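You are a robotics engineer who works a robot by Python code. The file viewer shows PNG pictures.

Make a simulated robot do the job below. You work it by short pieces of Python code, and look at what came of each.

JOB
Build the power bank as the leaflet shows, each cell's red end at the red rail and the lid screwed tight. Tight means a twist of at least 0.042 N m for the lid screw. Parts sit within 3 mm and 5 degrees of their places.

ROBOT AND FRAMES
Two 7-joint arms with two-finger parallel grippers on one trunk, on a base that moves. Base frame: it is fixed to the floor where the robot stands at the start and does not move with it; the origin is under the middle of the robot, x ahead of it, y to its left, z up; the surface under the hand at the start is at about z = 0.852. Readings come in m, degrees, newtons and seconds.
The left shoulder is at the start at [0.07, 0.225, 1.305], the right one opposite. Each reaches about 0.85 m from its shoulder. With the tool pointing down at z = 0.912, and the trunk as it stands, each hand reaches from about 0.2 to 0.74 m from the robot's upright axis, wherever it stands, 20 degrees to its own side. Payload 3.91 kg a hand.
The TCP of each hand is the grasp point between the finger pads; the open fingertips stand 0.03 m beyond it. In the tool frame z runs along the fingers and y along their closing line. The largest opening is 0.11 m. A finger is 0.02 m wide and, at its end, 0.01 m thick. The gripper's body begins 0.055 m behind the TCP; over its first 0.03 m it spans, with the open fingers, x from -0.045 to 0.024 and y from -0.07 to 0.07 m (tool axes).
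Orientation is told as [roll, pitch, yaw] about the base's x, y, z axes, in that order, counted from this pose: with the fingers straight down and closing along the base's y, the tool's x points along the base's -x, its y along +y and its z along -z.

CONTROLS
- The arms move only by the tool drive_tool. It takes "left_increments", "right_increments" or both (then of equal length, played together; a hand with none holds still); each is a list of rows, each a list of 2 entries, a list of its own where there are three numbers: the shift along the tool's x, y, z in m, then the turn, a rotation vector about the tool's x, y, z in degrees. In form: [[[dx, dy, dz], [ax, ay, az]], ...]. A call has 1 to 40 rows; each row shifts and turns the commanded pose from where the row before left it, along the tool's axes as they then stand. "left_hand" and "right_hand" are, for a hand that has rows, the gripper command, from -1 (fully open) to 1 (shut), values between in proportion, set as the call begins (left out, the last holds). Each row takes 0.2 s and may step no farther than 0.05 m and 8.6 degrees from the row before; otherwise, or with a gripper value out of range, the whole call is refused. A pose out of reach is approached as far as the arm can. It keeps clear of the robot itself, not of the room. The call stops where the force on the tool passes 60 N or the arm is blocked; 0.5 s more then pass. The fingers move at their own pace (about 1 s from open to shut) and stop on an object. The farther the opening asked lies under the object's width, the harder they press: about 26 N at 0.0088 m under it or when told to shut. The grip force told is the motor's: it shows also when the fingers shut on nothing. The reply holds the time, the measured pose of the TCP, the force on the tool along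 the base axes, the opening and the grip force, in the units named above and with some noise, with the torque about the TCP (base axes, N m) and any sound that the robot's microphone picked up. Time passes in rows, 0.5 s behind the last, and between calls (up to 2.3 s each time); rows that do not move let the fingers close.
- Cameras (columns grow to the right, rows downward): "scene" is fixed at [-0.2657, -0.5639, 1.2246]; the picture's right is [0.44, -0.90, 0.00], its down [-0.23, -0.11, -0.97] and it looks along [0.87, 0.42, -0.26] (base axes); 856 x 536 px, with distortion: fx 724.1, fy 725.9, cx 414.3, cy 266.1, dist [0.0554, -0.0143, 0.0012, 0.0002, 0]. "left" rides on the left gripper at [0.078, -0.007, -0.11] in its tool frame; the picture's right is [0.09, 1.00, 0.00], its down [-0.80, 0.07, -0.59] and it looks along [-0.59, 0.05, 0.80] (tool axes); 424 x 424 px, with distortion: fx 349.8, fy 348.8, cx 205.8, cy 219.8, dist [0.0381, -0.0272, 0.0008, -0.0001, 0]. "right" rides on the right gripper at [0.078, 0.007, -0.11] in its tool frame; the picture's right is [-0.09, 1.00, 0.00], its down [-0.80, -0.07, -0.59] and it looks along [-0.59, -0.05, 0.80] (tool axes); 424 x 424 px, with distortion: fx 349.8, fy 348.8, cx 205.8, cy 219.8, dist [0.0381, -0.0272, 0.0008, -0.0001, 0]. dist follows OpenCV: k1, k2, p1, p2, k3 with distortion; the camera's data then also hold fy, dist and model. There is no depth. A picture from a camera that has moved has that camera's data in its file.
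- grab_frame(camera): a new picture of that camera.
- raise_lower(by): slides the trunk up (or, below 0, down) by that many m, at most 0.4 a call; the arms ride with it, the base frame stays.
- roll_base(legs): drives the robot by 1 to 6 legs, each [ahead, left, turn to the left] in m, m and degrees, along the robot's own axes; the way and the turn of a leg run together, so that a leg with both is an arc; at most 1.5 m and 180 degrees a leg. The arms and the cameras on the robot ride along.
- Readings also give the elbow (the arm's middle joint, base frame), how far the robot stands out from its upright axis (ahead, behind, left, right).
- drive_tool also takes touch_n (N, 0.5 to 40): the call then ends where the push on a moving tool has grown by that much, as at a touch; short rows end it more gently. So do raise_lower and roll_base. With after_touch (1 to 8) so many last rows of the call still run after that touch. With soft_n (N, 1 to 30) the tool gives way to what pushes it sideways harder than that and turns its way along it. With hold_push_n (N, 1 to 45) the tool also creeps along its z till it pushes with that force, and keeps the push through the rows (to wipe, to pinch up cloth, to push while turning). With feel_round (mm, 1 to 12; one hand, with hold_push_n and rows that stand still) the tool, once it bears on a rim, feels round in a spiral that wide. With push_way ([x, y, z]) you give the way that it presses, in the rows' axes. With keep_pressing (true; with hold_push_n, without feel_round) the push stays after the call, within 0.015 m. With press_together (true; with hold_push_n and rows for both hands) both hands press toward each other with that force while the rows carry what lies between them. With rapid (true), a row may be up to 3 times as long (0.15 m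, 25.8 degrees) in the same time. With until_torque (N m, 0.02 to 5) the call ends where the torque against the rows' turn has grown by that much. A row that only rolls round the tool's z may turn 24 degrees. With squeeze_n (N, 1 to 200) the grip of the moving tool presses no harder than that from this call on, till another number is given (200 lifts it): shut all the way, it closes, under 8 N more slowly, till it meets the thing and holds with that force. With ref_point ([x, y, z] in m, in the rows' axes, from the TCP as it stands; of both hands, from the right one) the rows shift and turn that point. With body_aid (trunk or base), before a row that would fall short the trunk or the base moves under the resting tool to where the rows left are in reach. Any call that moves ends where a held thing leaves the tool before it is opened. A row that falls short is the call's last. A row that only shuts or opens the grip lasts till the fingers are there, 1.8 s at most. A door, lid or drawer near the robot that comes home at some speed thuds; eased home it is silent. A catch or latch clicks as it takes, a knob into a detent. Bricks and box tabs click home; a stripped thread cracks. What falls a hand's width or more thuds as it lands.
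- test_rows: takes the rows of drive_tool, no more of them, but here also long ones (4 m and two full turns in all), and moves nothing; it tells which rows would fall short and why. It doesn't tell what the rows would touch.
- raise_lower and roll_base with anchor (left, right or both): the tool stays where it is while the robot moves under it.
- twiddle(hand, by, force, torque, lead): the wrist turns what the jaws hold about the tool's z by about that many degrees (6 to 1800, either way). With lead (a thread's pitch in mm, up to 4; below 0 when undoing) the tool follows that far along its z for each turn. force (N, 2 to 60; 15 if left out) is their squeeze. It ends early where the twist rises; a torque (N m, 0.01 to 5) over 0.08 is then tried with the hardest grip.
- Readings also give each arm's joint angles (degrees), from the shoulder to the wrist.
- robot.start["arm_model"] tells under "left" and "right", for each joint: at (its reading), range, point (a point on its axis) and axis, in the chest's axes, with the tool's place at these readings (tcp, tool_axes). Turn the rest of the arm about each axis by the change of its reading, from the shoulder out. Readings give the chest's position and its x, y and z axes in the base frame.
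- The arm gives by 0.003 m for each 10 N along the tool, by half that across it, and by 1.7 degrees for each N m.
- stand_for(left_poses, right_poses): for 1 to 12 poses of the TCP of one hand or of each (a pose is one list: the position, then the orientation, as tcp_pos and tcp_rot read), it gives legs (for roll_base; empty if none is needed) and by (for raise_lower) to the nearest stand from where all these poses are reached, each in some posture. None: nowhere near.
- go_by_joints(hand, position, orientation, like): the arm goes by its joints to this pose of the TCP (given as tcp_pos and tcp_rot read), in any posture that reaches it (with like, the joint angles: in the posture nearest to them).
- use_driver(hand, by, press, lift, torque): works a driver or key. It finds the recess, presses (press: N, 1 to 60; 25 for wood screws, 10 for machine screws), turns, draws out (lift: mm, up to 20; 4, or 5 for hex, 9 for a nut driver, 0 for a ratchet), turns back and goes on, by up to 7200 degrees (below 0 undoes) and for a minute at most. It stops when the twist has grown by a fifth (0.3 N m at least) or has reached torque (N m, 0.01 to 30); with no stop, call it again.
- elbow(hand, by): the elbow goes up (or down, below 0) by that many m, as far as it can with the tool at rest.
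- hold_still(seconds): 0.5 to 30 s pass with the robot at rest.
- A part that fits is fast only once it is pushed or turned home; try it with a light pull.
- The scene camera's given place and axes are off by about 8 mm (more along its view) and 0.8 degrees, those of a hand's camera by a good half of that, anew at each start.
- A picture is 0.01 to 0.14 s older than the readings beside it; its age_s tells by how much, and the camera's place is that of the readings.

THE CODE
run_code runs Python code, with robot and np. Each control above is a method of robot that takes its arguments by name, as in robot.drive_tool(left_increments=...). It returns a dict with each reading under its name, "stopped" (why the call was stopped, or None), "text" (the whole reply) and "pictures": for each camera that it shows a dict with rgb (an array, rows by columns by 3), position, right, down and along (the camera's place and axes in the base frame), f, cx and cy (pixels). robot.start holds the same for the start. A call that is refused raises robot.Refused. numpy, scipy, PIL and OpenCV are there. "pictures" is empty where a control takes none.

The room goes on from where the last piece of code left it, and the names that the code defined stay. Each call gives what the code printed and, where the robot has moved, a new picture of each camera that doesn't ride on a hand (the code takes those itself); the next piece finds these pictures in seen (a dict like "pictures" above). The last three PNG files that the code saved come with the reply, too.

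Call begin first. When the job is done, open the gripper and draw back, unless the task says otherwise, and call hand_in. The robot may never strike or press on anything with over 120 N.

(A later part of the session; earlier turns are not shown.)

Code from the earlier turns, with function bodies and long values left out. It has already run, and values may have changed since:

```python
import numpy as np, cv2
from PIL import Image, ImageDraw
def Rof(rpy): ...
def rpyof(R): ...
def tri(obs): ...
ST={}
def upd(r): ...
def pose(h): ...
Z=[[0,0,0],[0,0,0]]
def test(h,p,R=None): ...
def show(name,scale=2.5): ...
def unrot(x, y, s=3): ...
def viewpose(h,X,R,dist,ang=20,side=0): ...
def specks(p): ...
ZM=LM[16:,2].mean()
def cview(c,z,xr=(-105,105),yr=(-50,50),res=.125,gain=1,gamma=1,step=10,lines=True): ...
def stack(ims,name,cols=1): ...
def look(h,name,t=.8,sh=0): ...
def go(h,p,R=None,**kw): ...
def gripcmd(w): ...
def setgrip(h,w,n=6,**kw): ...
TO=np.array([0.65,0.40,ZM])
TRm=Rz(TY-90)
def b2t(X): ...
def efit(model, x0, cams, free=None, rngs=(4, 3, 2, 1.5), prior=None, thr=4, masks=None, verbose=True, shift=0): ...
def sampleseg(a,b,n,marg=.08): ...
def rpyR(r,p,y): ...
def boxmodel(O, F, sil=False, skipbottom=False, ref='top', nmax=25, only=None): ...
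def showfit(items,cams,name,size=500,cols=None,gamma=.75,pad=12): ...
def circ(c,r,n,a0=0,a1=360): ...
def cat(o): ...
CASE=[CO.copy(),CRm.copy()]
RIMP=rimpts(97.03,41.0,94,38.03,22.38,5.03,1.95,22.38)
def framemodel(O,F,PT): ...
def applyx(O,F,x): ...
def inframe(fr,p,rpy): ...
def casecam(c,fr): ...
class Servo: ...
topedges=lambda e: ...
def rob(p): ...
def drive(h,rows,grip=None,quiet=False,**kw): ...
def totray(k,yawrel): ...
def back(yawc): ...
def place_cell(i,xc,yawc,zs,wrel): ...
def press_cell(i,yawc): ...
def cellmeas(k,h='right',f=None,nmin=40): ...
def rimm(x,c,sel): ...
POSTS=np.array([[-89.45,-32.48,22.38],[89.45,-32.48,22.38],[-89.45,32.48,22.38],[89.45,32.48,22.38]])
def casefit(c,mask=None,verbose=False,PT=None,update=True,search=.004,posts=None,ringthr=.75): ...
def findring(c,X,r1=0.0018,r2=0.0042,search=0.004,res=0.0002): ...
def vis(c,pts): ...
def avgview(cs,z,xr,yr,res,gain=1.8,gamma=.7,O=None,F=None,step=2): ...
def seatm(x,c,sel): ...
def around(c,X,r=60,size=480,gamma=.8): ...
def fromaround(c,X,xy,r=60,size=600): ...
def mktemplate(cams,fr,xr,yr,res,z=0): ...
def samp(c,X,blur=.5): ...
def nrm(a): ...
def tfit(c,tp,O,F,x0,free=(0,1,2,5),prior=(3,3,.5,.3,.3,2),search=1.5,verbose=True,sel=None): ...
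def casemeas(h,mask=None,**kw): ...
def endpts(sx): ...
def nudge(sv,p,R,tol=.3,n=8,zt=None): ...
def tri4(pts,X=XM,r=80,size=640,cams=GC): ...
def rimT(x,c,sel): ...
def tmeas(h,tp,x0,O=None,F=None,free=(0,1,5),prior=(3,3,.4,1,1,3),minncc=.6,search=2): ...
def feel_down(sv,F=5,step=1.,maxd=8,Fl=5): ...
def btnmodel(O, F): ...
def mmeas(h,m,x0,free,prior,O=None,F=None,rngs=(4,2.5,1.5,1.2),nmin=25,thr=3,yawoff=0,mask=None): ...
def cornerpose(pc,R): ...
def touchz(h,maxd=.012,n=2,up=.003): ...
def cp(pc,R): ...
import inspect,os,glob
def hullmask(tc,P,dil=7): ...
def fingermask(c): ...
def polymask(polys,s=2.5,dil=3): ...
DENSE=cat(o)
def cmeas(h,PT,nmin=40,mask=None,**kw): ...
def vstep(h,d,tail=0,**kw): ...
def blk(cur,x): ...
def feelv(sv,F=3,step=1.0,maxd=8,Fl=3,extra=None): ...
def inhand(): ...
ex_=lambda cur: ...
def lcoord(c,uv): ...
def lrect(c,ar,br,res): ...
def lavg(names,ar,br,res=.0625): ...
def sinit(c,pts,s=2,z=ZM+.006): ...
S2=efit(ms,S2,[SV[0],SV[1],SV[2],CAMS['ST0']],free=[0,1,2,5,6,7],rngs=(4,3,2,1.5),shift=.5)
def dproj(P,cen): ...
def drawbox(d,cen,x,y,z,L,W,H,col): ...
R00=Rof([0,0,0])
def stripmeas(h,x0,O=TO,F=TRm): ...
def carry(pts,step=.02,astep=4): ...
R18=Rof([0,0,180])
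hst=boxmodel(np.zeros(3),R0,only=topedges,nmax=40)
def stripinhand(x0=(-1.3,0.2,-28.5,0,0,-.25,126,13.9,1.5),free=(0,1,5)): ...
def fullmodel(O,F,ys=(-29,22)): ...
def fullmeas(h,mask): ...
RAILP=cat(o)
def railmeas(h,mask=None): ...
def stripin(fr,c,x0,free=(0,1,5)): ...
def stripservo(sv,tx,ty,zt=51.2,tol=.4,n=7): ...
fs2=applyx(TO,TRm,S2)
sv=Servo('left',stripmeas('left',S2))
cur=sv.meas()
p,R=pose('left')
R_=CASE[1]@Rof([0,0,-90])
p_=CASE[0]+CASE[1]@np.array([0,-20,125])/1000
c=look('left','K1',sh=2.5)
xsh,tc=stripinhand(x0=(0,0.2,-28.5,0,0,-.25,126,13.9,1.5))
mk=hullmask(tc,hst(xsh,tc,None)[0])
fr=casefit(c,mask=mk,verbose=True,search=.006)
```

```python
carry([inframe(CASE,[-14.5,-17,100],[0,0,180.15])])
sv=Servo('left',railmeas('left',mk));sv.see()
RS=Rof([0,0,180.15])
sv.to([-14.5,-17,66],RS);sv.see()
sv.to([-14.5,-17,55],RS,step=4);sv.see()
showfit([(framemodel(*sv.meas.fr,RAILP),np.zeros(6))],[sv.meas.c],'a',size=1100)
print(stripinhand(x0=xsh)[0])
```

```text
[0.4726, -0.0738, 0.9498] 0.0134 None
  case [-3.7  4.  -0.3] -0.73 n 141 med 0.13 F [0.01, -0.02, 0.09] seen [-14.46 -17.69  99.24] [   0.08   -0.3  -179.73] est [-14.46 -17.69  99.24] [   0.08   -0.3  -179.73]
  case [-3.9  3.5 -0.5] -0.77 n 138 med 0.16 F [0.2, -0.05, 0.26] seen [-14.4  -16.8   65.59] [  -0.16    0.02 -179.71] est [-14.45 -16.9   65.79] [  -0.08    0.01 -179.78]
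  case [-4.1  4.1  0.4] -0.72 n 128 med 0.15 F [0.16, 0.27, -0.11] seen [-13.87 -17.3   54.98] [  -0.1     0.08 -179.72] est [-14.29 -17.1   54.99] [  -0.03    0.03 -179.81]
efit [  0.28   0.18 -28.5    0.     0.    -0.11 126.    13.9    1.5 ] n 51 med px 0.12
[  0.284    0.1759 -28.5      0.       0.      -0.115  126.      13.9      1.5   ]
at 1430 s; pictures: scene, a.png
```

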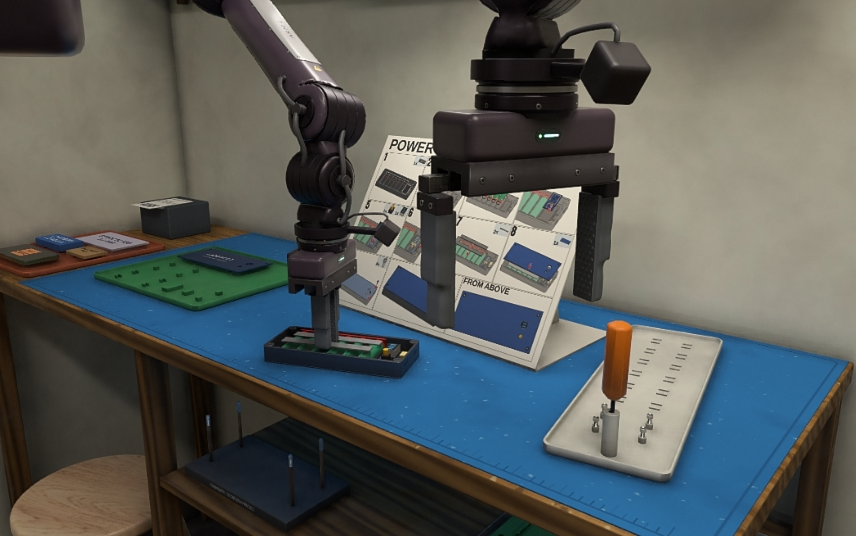

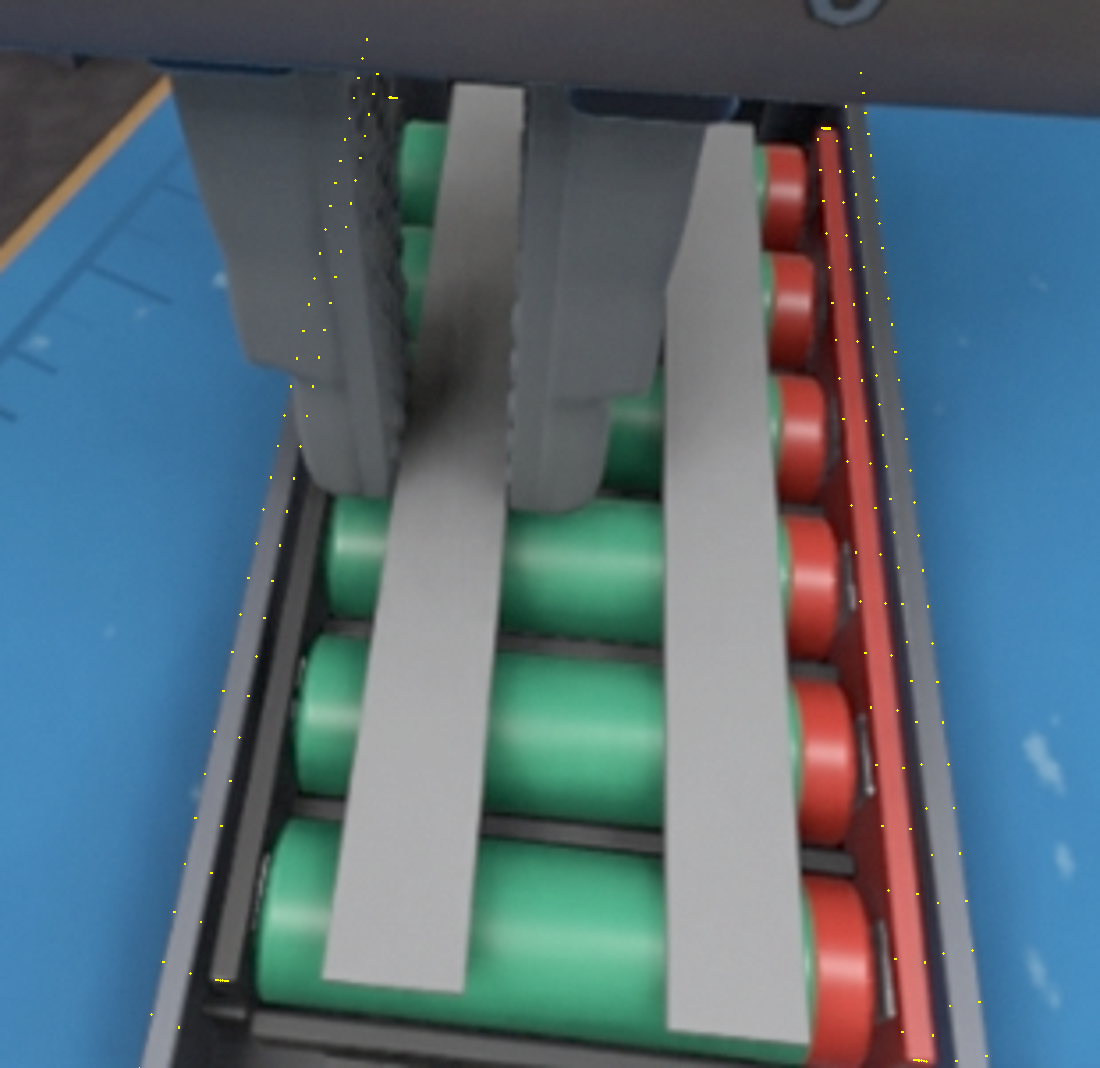

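```python
nudge(sv,[-14.7,-16.85,52.5],RS,tol=.4,zt=.5)
print(sv.cur[0].round(2),rpyof(sv.cur[1]).round(2))
assert abs(sv.cur[0][0]+14.7)<.7 and abs(sv.cur[0][1]+16.85)<.7
r=drive('left',[Z]*8,grip=gripcmd(.018))
vstep('left',[0,0,4]);vstep('left',[0,0,25])
setgrip('left',0.11,n=4,quiet=True)
R_=CASE[1]@Rof([0,0,-90]);Xb=CASE[0]+CASE[1]@np.array([0,0,20])/1000;p_=viewpose('left',Xb,R_,0.24,19)
go('left',p_,R_,quiet=True)
c=look('left','SA2')
fr=casefit(c,verbose=True)
for y in(17,-17): print(stripin(fr,c,[-14.6,y]).round(2))
cview(casecam(c,fr),21.3,res=.125).save('a.png')
```

```text
case [-3.9  4.1 -0. ] -0.63 n 123 med 0.17 F [-0.11, -0.01, -0.07] seen [-14.81 -16.88  52.42] [  -0.09    0.08 -179.74] est [-14.73 -16.86  52.48] [  -0.02    0.02 -179.82]
[-14.81 -16.88  52.42] [  -0.09    0.08 -179.74]
left p=[ 0.4723 -0.0747  0.9038] rot=[0.3, 0.0, 97.7] F=[0.4, 0.0, -0.4] T=[0.01, 0.01, 0.01] open=0.0181 gf=0.0 j=[78.3, 23.1, -125.0, 92.1, -50.5, -11.9, -68.1]
case [-4.43  1.26  0.03] [ 0.   -0.01 -0.03] n 197 med 0.12 rings [1, 2, 3] [-0.01  0.06  0.08  0.   -0.01  0.03]
[-13.68  17.99  21.6    0.     0.     0.42 126.    13.9    1.5 ]
[-14.81 -13.5   21.6    0.     0.    -0.22 126.    13.9    1.5 ]
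at 1442 s; pictures: scene, a.png
```

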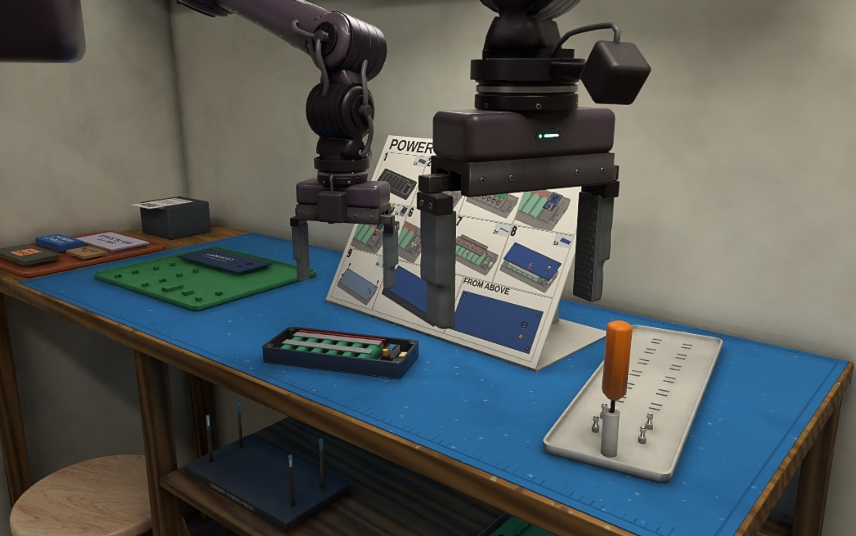

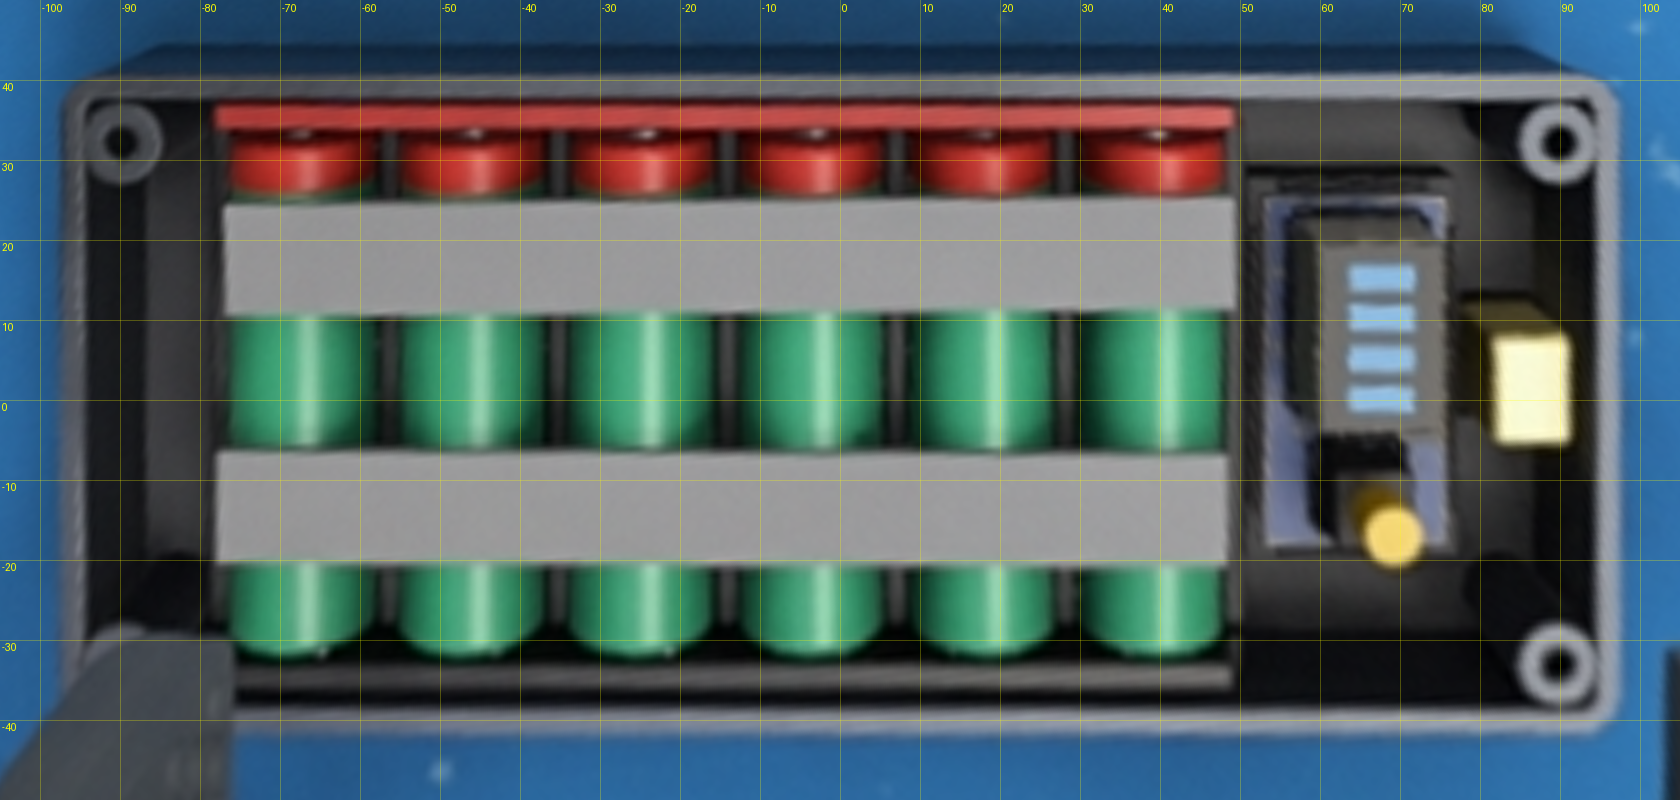

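```python
def probe(w):
    r=drive('left',[[[0,0,-.0002],[0,0,0]]],grip=gripcmd(w),quiet=True);o=[(r['clock'],r['left_opening'])]
    for i in range(3): r=upd(robot.hold_still(seconds=.5));o.append((r['clock'],r['left_opening']))
    print(w,o)
setgrip('left',0.0135,n=8,quiet=True);print(ST['left_opening'],ST['clock'])
probe(.018);setgrip('left',0.05,n=4,quiet=True);setgrip('left',0.0135,n=6,quiet=True);print(ST['left_opening'],ST['clock'])
probe(.021);probe(.0225)
print([ (w,round(gripcmd(w),4)) for w in(.0135,.018,.11)])
```

```text
0.0139 1448.1
0.018 [(1448.9, 0.018), (1449.4, 0.018), (1449.9, 0.018), (1450.4, 0.018)]
0.014 1455.2
0.021 [(1456.0, 0.0211), (1456.5, 0.0211), (1457.1, 0.0211), (1457.6, 0.0211)]
0.0225 [(1458.9, 0.0228), (1459.4, 0.0228), (1459.9, 0.0228), (1460.5, 0.0228)]
[(0.0135, 0.7545), (0.018, 0.6727), (0.11, -1.0)]
at 1460 s; pictures: scene
```

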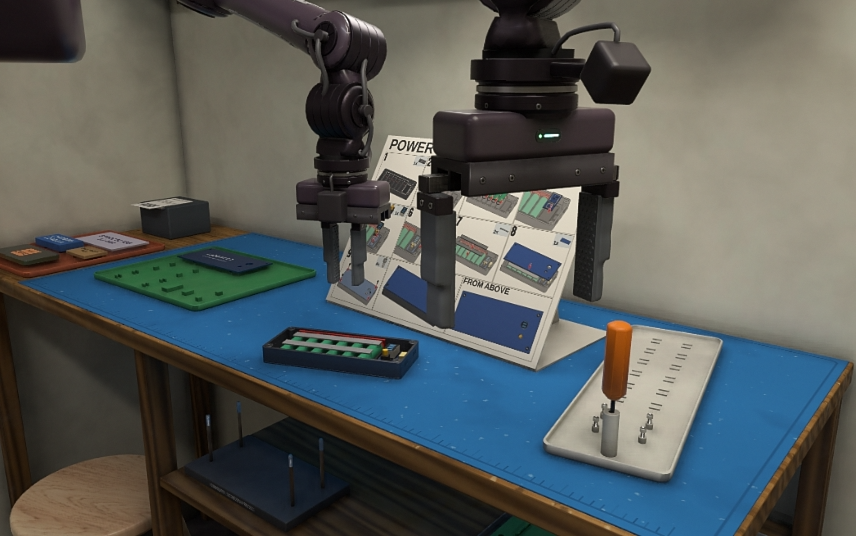

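```python
setgrip('left',None,n=4,quiet=True)
go('left',*inframe(CASE,[-14.8,-13.5,100],[0,0,180]),quiet=True)
go('left',*inframe(CASE,[-14.8,-13.5,62],[0,0,180]),quiet=True,step=.015)
sv=Servo('left',railmeas('left'));sv.see()
sv.to([-14.8,-13.5,54.5],R18,step=4);sv.see()
nudge(sv,[-14.8,-13.5,54],R18,tol=.7)
SP={17:[-13.7,18.0],-17:[-14.8,-13.5]}
def both():
    o=''
    for k in SP:
        x=stripin(sv.meas.fr,sv.meas.c,SP[k]);SP[k]=x[:2].tolist();o+=f' s{k}:{x[[0,1,5]].round(2)}'
    return o
print(both())
feelv(sv,F=.7,step=.7,maxd=4.2,extra=lambda cur:both())
show('K1',2.5)
```

```text
case [-4.1  2.  -0.6] -0.15 n 139 med 0.17 F [-0.03, 0.18, -0.18] seen [-16.6  -13.85  63.29] [  -0.07   -0.14 -179.34] est [-16.6  -13.85  63.29] [  -0.07   -0.14 -179.34]
  case [-3.8  1.9 -0.1] -0.23 n 127 med 0.17 F [-0.42, 0.0, 0.13] seen [-14.74 -13.18  54.02] [   0.43   -0.08 -179.78] est [-14.77 -13.34  54.26] [   0.22   -0.04 -179.89]
 s17:[-13.8   18.2    0.46] s-17:[-14.73 -13.31  -0.17]
  case [-4.2  1.9  0.1] -0.21 n 127 med 0.18 F [0.1, -0.12, -0.06] d 0.7 [-15.32 -13.8   53.48] [   0.4   -0.1 -179.8]  s17:[-13.83  18.22   0.41] s-17:[-14.73 -13.31  -0.17]
  case [-4.5  1.8  0. ] -0.17 n 126 med 0.16 F [-0.1, -0.15, 0.04] d 1.4 [-15.23 -13.09  52.91] [   0.4   -0.1 -179.8]  s17:[-13.86  18.21   0.45] s-17:[-14.77 -13.33  -0.17]
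  case [-4.4  1.1 -0.5] -0.18 n 127 med 0.19 F [-0.34, 0.06, 0.26] d 2.0999999999999996 [-14.7  -13.34  52.33] [   0.4   -0.1 -179.8]  s17:[-13.76  18.24   0.4 ] s-17:[-14.69 -13.35  -0.16]
  case [-4.3  1.  -0.5] -0.2 n 131 med 0.17 F [0.36, 0.8, 1.66] d 2.8 [-14.45 -13.45  52.27] [   0.4   -0.1 -179.8]  s17:[-13.77  18.24   0.43] s-17:[-14.47 -13.45  -0.16]
at 1474 s; pictures: scene, K1.png
```

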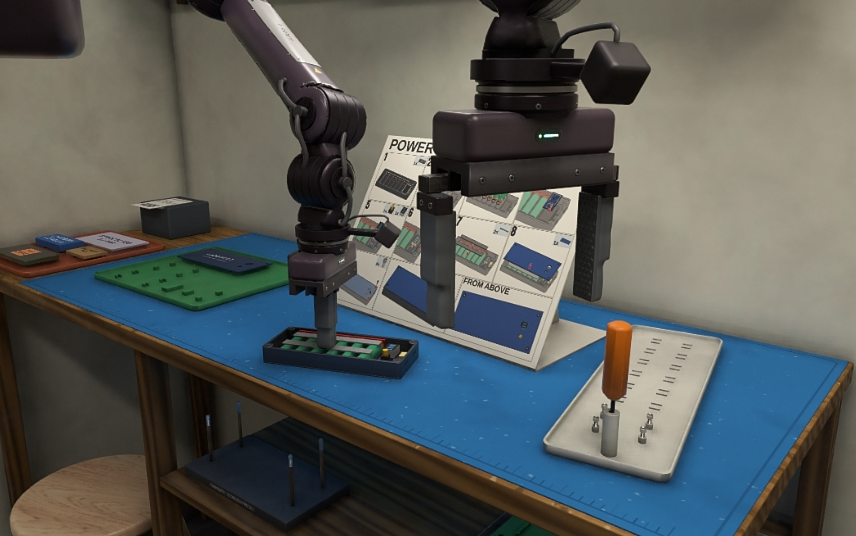

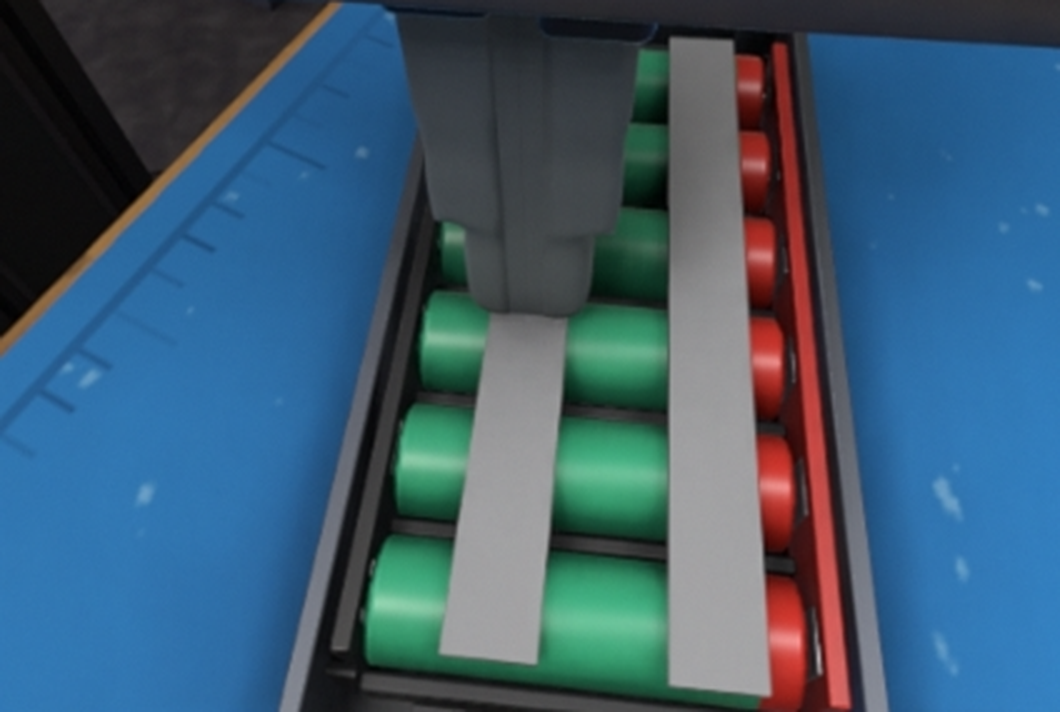

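```python
def dragto(k,tx,ty,tol=.35,n=8,mx=1.3):
    for i in range(n):
        e=np.array([tx,ty])-SP[k]
        if np.abs(e).max()<tol: break
        e=e*min(1,mx/np.linalg.norm(e));f=ST['left_mean force'][2]
        vstep('left',CASE[1]@np.r_[e,np.clip((f-1.8)*.25,-.4,.5)])
        cur=sv.meas();print(cur[0].round(2),both())
dragto(-17,-14.6,-16.9)
```

```text
case [-4.8  0.5  0.2] -0.12 n 126 med 0.16 F [0.72, 0.0, 1.51] [-14.56 -14.69  52.27]  s17:[-13.77  18.21   0.51] s-17:[-14.49 -14.54  -0.38]
  case [-4.4  1.4 -0.1] -0.18 n 133 med 0.14 F [1.86, 0.29, 4.65] [-14.55 -15.4   52.21]  s17:[-13.82  18.2    0.46] s-17:[-14.5  -15.01  -0.72]
  case [-3.9  1.7  0.6] -0.18 n 125 med 0.21 F [1.07, 0.32, 1.97] [-14.78 -16.64  52.3 ]  s17:[-13.86  18.23   0.46] s-17:[-14.63 -15.94  -0.65]
  case [-4.4  1.3  0.8] -0.17 n 124 med 0.16 F [1.03, 0.07, 2.02] [-14.94 -17.91  52.33]  s17:[-13.8   18.22   0.49] s-17:[-14.71 -16.8   -0.83]
at 1479 s; pictures: scene
```

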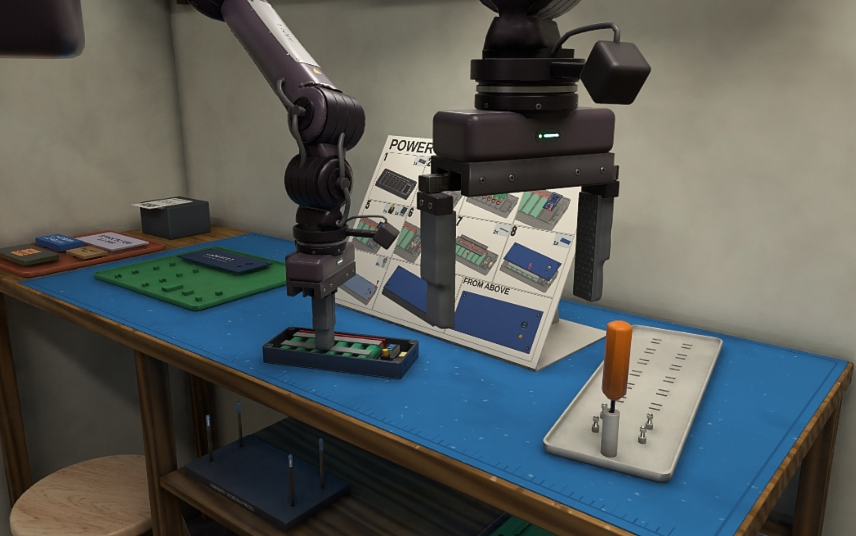

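```python
vstep('left',CASE[1]@np.array([0,.3,-.8]));cur=sv.meas();print(cur[0].round(2),both())
feelv(sv,F=7.5,step=.8,maxd=2.4,extra=lambda cur:both())
vstep('left',[0,0,2]);vstep('left',[0,0,6]);sv.est=None;sv.see();print(both())
sv.to([SP[17][0],SP[17][1],57],R18,step=10);sv.see();print(both())
nudge(sv,[SP[17][0],SP[17][1],54],R18,tol=.7)
feelv(sv,F=.7,step=.7,maxd=4.2,extra=lambda cur:both())
```

```text
case [-4.4  1.3  0.7] -0.17 n 124 med 0.16 F [0.44, 0.14, 2.14] [-14.95 -17.98  52.33]  s17:[-13.82  18.23   0.5 ] s-17:[-14.72 -16.87  -0.83]
  case [-4.5  1.3  0.8] -0.16 n 125 med 0.17 F [-0.85, 0.52, 4.77] d 0.8 [-14.92 -17.9   52.27] [  0.4  -0.1 179.7]  s17:[-13.84  18.23   0.5 ] s-17:[-14.7  -16.86  -0.83]
  case [-4.5  1.3  0.8] -0.16 n 125 med 0.17 F [-1.17, 1.09, 7.29] d 1.6 [-14.8  -17.87  52.22] [  0.4  -0.1 179.7]  s17:[-13.76  18.22   0.51] s-17:[-14.58 -16.83  -0.83]
  case [-4.5  1.3  0.8] -0.15 n 125 med 0.16 F [-0.82, 0.8, 6.63] d 2.4000000000000004 [-14.73 -17.84  52.2 ] [  0.4  -0.1 179.7]  s17:[-13.72  18.22   0.5 ] s-17:[-14.5  -16.79  -0.84]
  case [-4.4  1.6  0.6] -0.22 n 129 med 0.15 F [-0.36, -0.05, -0.04] seen [-15.07 -17.5   57.17] [  0.3   -0.1  179.71] est [-15.07 -17.5   57.17] [  0.3   -0.1  179.71]
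 s17:[-13.79  18.22   0.46] s-17:[-14.68 -16.77  -0.84]
  case [-3.5  1.3 -0. ] -0.14 n 116 med 0.13 F [-0.23, 0.12, 0.02] seen [-14.59  17.5   56.67] [   0.05    0.35 -179.83] est [-14.19  17.86  56.84] [   0.03    0.18 -179.91]
 s17:[-13.85  18.09   0.47] s-17:[-14.78 -16.86  -0.89]
  case [-4.   1.5 -0.6] -0.14 n 114 med 0.11 F [-0.09, 0.13, -0.27] seen [-14.02  17.69  53.81] [  -0.46    0.16 -179.85] est [-13.9   17.96  53.94] [  -0.15    0.05 -179.95]
  case [-3.9  1.1  0.7] -0.11 n 115 med 0.13 F [-0.06, 0.02, -0.03] d 0.7 [-14.27  17.67  52.82] [  -0.5    0.1 -179.8]  s17:[-13.85  18.07   0.5 ] s-17:[-14.76 -16.88  -0.87]
  case [-4.   1.1  0.6] -0.1 n 115 med 0.13 F [0.06, 0.08, -0.44] d 1.4 [-14.28  17.71  52.83] [  -0.5    0.1 -179.8]  s17:[-13.85  18.1    0.45] s-17:[-14.76 -16.88  -0.87]
  case [-4.   1.   0.6] -0.1 n 114 med 0.13 F [-0.07, 0.09, -0.02] d 2.0999999999999996 [-14.08  17.61  52.31] [  -0.5    0.1 -179.8]  s17:[-13.9   18.15   0.44] s-17:[-14.76 -16.88  -0.87]
  case [-4.6  1.4  0.7] -0.07 n 114 med 0.13 F [0.38, 0.95, 1.89] d 2.8 [-14.05  17.58  52.23] [  -0.4    0.  -179.8]  s17:[-13.91  18.1    0.46] s-17:[-14.76 -16.87  -0.87]
at 1494 s; pictures: scene
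```

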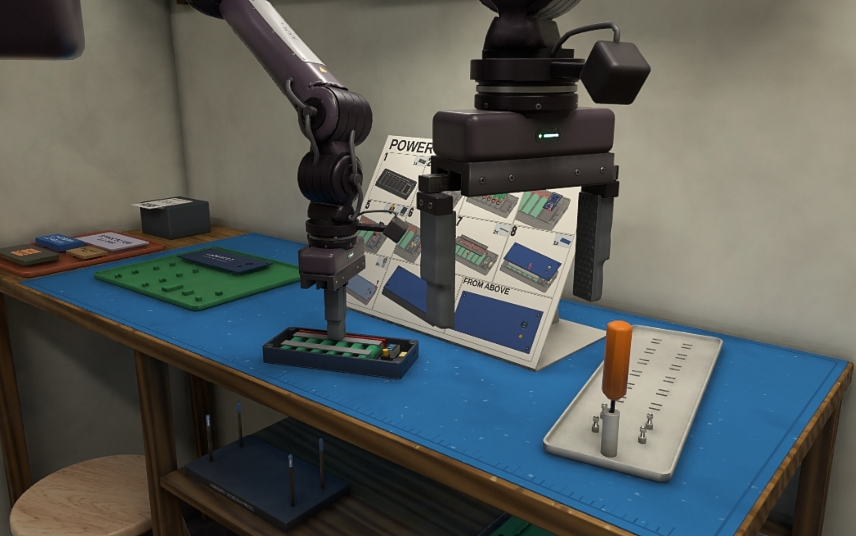

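```python
dragto(17,-14.65,17.0,tol=.35,n=5)
feelv(sv,F=6,step=.8,maxd=1.6,extra=lambda cur:both())
vstep('left',[0,0,2]);vstep('left',[0,0,6]);vstep('left',[0,0,25])
setgrip('left',0.11,n=4,quiet=True)
R_=CASE[1]@Rof([0,0,-90]);Xb=CASE[0]+CASE[1]@np.array([0,0,20])/1000;p_=viewpose('left',Xb,R_,0.24,17)
go('left',p_,R_,quiet=True)
c=look('left','SA3')
fr=casefit(c,verbose=True)
def stripin2(fr,c,x0): return efit(boxmodel(*fr,only=topedges,nmax=40),[x0[0],x0[1],22.0,0,0,0,126,13.9,1.8],[c],free=(0,1,5),rngs=(4,2.5,1.5,1.2),verbose=False)
for y in(17,-17): print(stripin2(fr,c,[-14.6,y]).round(2))
cview(casecam(c,fr),22,res=.125).save('a.png')
```

```text
case [-4.6  1.4  0.7] -0.07 n 114 med 0.14 F [1.29, 0.19, 4.21] [-14.02  17.42  52.19]  s17:[-13.83  18.     0.43] s-17:[-14.77 -16.87  -0.87]
  case [-4.5  0.8  0.3] -0.05 n 117 med 0.13 F [0.14, -0.83, 1.73] [-15.75  16.06  52.22]  s17:[-14.93  17.16   0.54] s-17:[-14.76 -16.86  -0.89]
  case [-4.5  0.8  0.3] -0.06 n 117 med 0.13 F [0.56, -0.69, 3.94] d 0.8 [-15.84  15.99  52.14] [  -0.4    0.2 -179.8]  s17:[-15.01  17.12   0.56] s-17:[-14.77 -16.86  -0.86]
  case [-4.4  0.8  0.2] -0.06 n 117 med 0.14 F [0.38, 0.78, 7.2] d 1.6 [-15.77  15.97  52.1 ] [  -0.4    0.1 -179.8]  s17:[-14.99  17.1    0.54] s-17:[-14.78 -16.85  -0.88]
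case [-4.13  2.    0.39] [-0.01 -0.02 -0.09] n 220 med 0.12 rings [0, 1, 2, 3] [-0.01  0.05  0.07 -0.01 -0.02  0.01]
[-14.98  17.05  22.     0.     0.     0.5  126.    13.9    1.8 ]
[-14.83 -16.74  22.     0.     0.    -0.92 126.    13.9    1.8 ]
at 1506 s; pictures: scene, a.png
```

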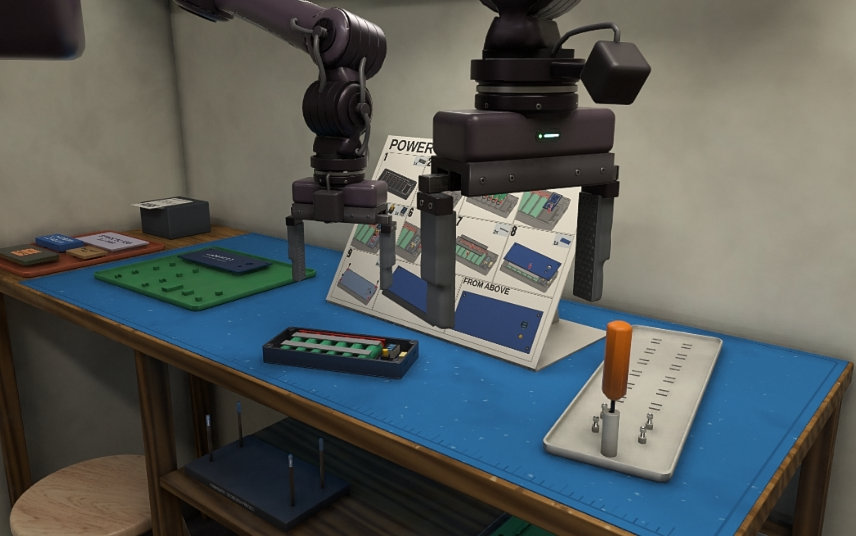

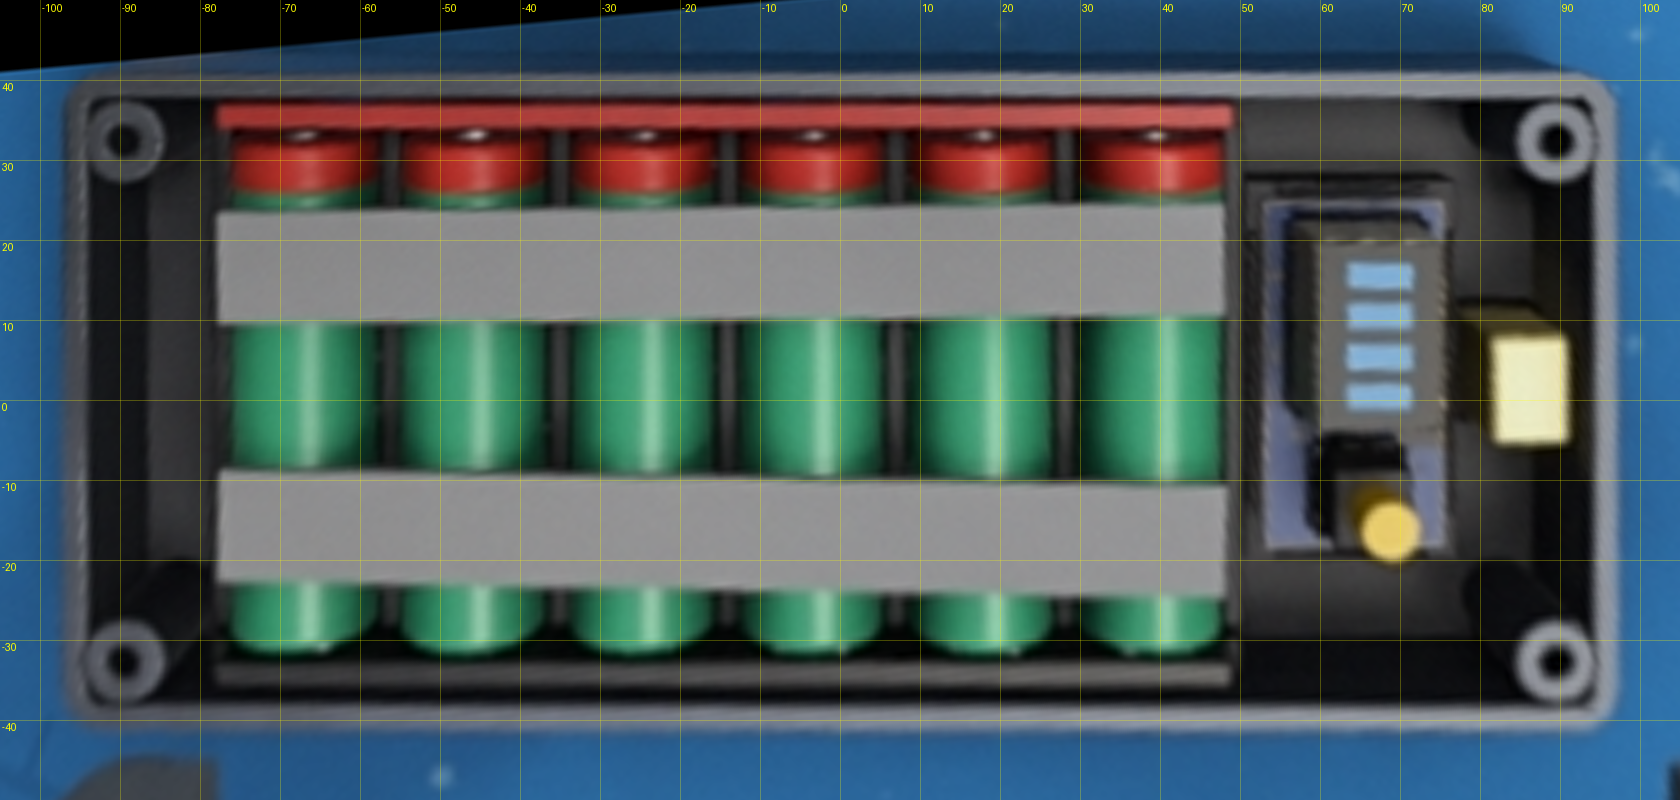

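```python
go('left',[0.60,0.17,0.99],Rof([0,0,-150]),quiet=True)
XL=np.array([0.81,0.35,ZM+.014])
LVW=[]
for i,(yaw,dist,ang,off) in enumerate([(-186,.25,20,[0,0,0]),(-96,.23,22,[0,0,0]),(-30,.24,30,[0,0,0])]):
    R_=Rof([0,0,yaw]);p_=viewpose('left',XL+off,R_,dist,ang);print(p_,test('left',p_,R_))
    go('left',p_,R_,quiet=True);LVW.append(look('left',f'LV{i}'))
stack([Image.fromarray(c['rgb']).crop((0,0,424,290)).resize((848,580),Image.LANCZOS).rotate(180) for c in LVW],'a',2)
```

```text
[0.8167 0.3423 0.991 ] every row is in reach
[0.8178 0.3574 0.9693] every row is in reach
[0.7771 0.3771 0.9639] every row is in reach
at 1519 s; pictures: scene, a.png
```

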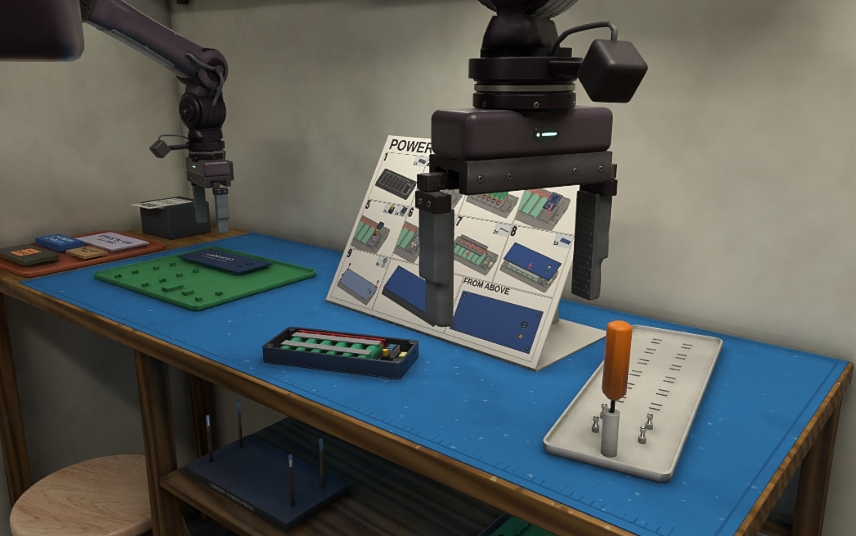

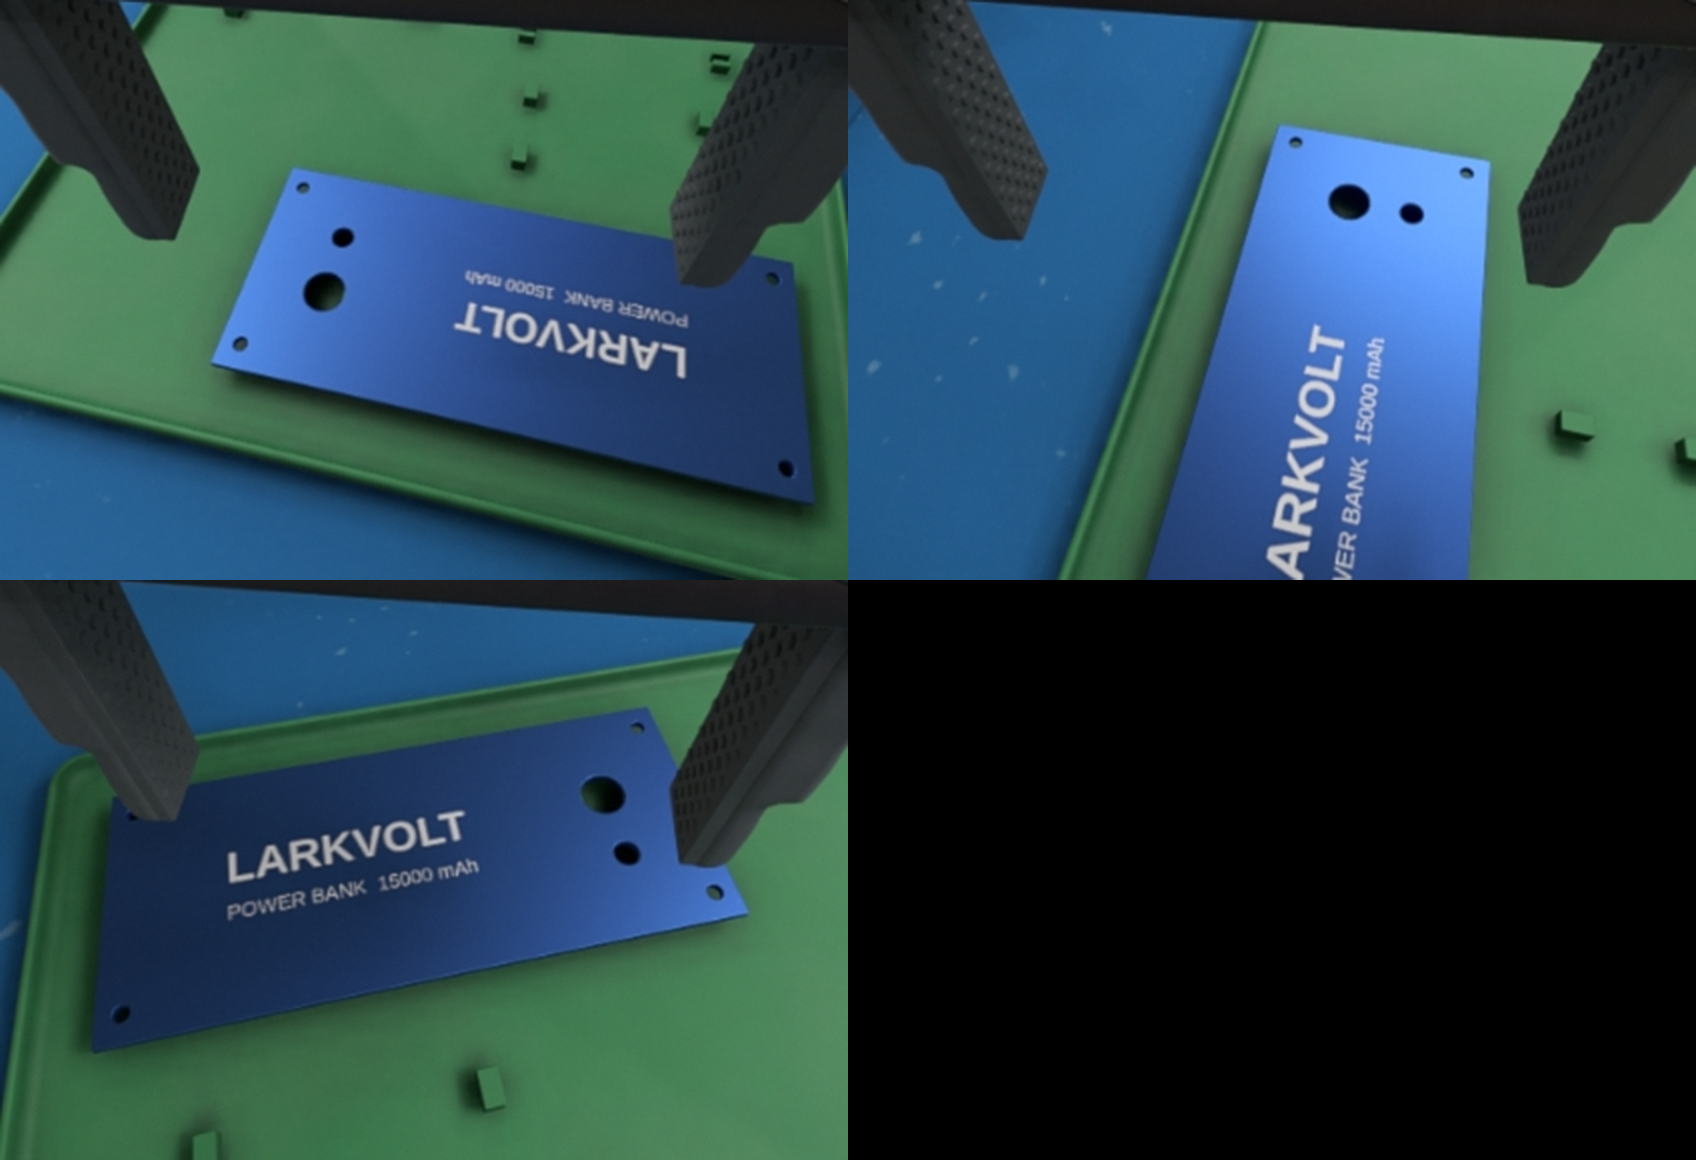

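```python
A=[];
for (x0_,y0_),(x1_,y1_) in (((294,167),(748,912-580)),((211,363),(647,708-580)),((813,504),None) if False else ((793,263),(93,1050-580))):
    X_,e_=tri([(LVW[0],unrot(x0_,y0_,2)),(LVW[2],unrot(x1_,y1_,2))]);A.append(b2t(X_));print(A[-1].round(1),e_)
A=np.array(A);cenL=(A[1]+A[2])/2;d=A[0]-A[2]
def lidmodel(O,F,holes=True,outline=True):
    # x: cx,cy,ztop,roll,pitch,yaw,L,W, gx,gy,gr, bx,by,br, hr
    def m(x,c,sel):
        R=F@rpyR(*x[3:6]);cen=O+F@x[:3]/1000;o=[];L,W=x[6]/2,x[7]/2
        if outline:
            for s in(1,-1): o+=[sampleseg([-L,s*W,0],[L,s*W,0],50,.02),sampleseg([s*L,-W,0],[s*L,W,0],24,.04)]
        if holes:
            o+=[circ([x[8],x[9],0],x[10],24),circ([x[11],x[12],0],x[13],16)]+[circ([p[0],p[1],0],x[14],10) for p in POSTS]
        P,T=cat(o);return cen+P@R.T/1000,T@R.T,0
    return m
ml=lidmodel(TO,TRm)
XLD=np.array([*cenL,0,0,np.degrees(np.arctan2(d[1],d[0])),194,82,67.3,8,8,67.3,-14.3,4.3,2.2])
XLD=efit(ml,XLD,LVW,free=[0,1,2,5,6,7,8,9,10,11,12,13,14],rngs=(4,3,2,1.5),shift=.5)
showfit([(ml,XLD)],LVW[::2],'a',size=880)
frl=applyx(TO,TRm,XLD)
stack([around(LVW[2],frl[0]+frl[1]@np.array(p_)/1000,r=18,size=440) for p_ in([-95,-41,0],[0,-41,0],[67,8,0])]+[around(LVW[0],frl[0]+frl[1]@np.array([95,41,0])/1000,r=18,size=440)],'b',4)
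print(frl[0],XLD[5]-103.8)
```

```text
[ 88.5 110.3   7.2] [array([0.6, 0.3]), array([ 0.9, -0.2])]
[ 88.3 192.9   5.8] [array([0.3, 0.2]), array([ 0.3, -0.1])]
[-108.5  108.6    6.9] [array([0.6, 0. ]), array([ 0.8, -0.1])]
efit [ -9.37 150.41  13.83   0.     0.     0.62 193.55  81.71  67.46   7.99   7.39  67.48 -14.54   4.04  -2.37] n 575 med px 0.08 shift [[0.38, -0.32, -0.09], [0.07, 0.73, 0.19], [-0.46, -0.37, -0.1]]
[0.7983 0.3732 0.8659] -103.18211890697098
at 1519 s; pictures: a.png, b.png
```

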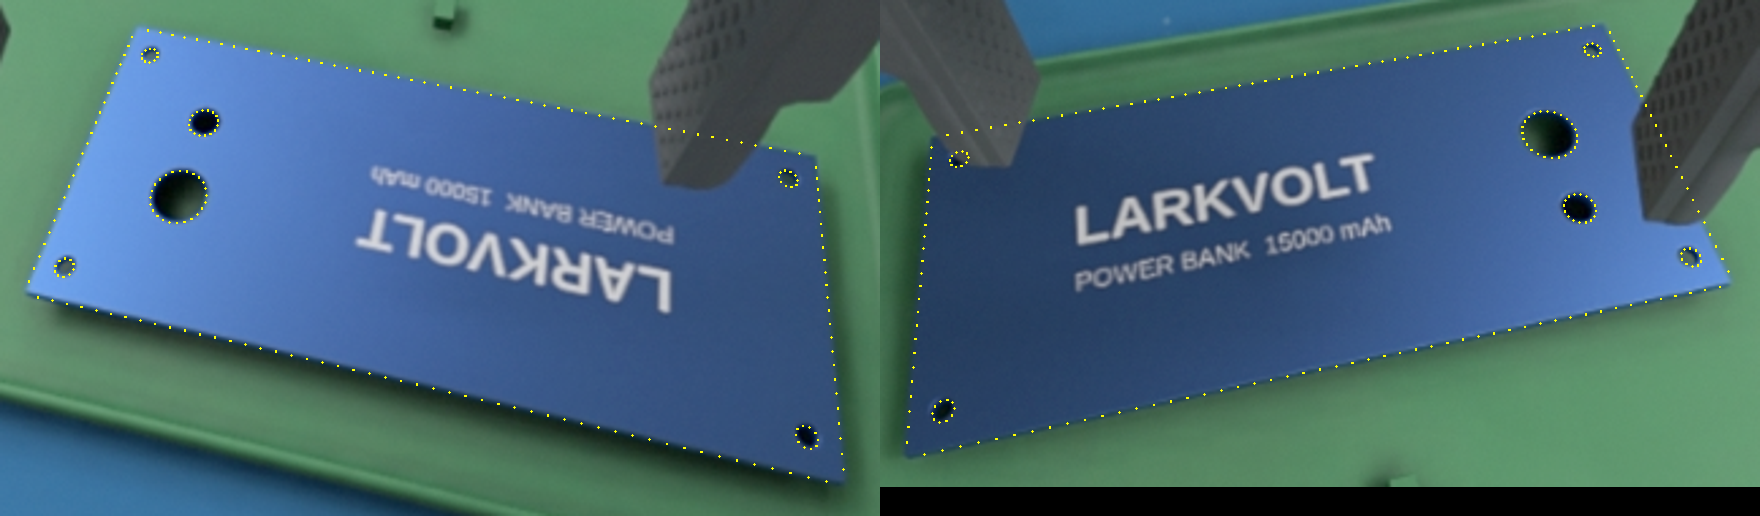

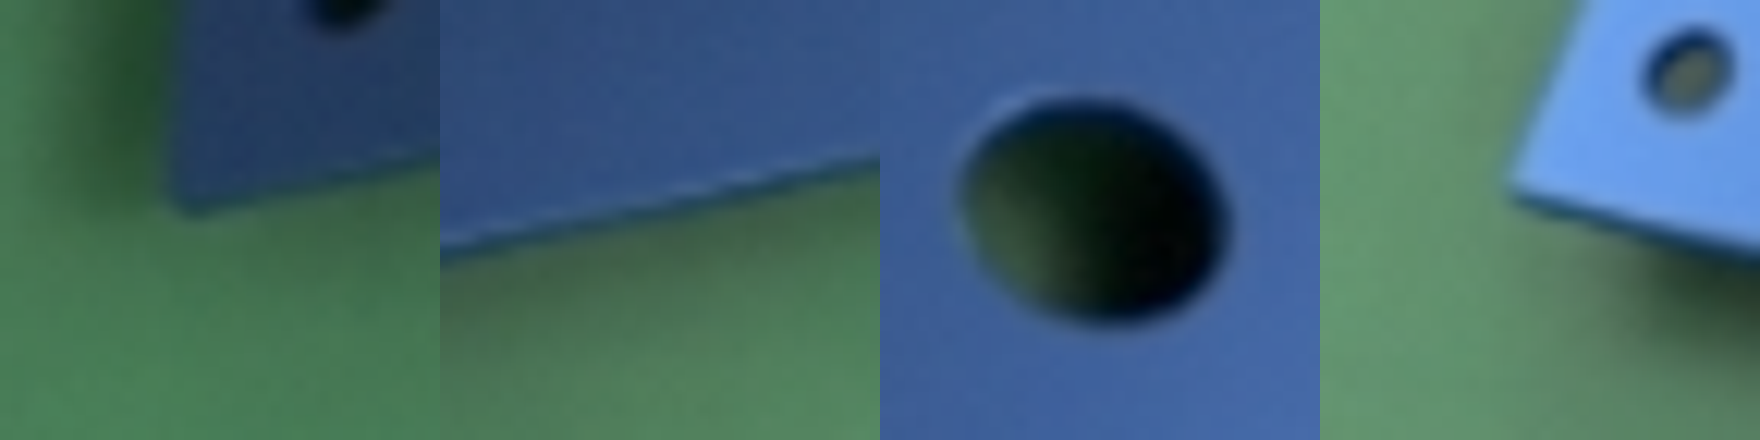

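```python
XLD[14]=2.35;XLD[6:8]=[193.8,81.8]
print(test('left',[0.62,0.2,0.99],Rof([0,0,-150])))
go('left',[0.62,0.2,0.99],Rof([0,0,-150]),quiet=True)
go('left',*inframe(CASE,[0,0,130],[0,0,-130]),quiet=True)
REF=[]
for p_,y_ in(([-10,0,135],180),([25,0,95],180),([40,0,64],180),([12,0,62],180)):
    go('left',*inframe(CASE,p_,[0,0,y_]),quiet=True,step=.02)
    c=look('left',f'RF{len(REF)}',t=1.0)
    fr=casefit(c,verbose=True,PT=cat([RIMP,RAILP,DENSE]));REF.append(casecam(c,fr))
stack([Image.fromarray(c['rgb']).crop((0,0,424,290)).resize((848,580),Image.LANCZOS).rotate(180) for c in REF],'a',2)
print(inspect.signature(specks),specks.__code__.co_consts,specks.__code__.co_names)
```

```text
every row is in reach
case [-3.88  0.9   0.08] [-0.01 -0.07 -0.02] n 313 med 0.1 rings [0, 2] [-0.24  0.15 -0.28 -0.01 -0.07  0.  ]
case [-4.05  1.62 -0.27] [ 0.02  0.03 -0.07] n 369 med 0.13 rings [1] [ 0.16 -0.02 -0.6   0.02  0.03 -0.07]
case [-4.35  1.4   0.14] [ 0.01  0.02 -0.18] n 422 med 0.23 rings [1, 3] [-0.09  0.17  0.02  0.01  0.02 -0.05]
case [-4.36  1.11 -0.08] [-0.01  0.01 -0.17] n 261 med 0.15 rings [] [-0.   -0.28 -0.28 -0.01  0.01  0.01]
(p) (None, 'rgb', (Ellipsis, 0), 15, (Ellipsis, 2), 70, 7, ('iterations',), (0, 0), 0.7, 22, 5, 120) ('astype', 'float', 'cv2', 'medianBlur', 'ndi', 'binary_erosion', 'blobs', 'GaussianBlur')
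at 1535 s; pictures: scene, a.png
```

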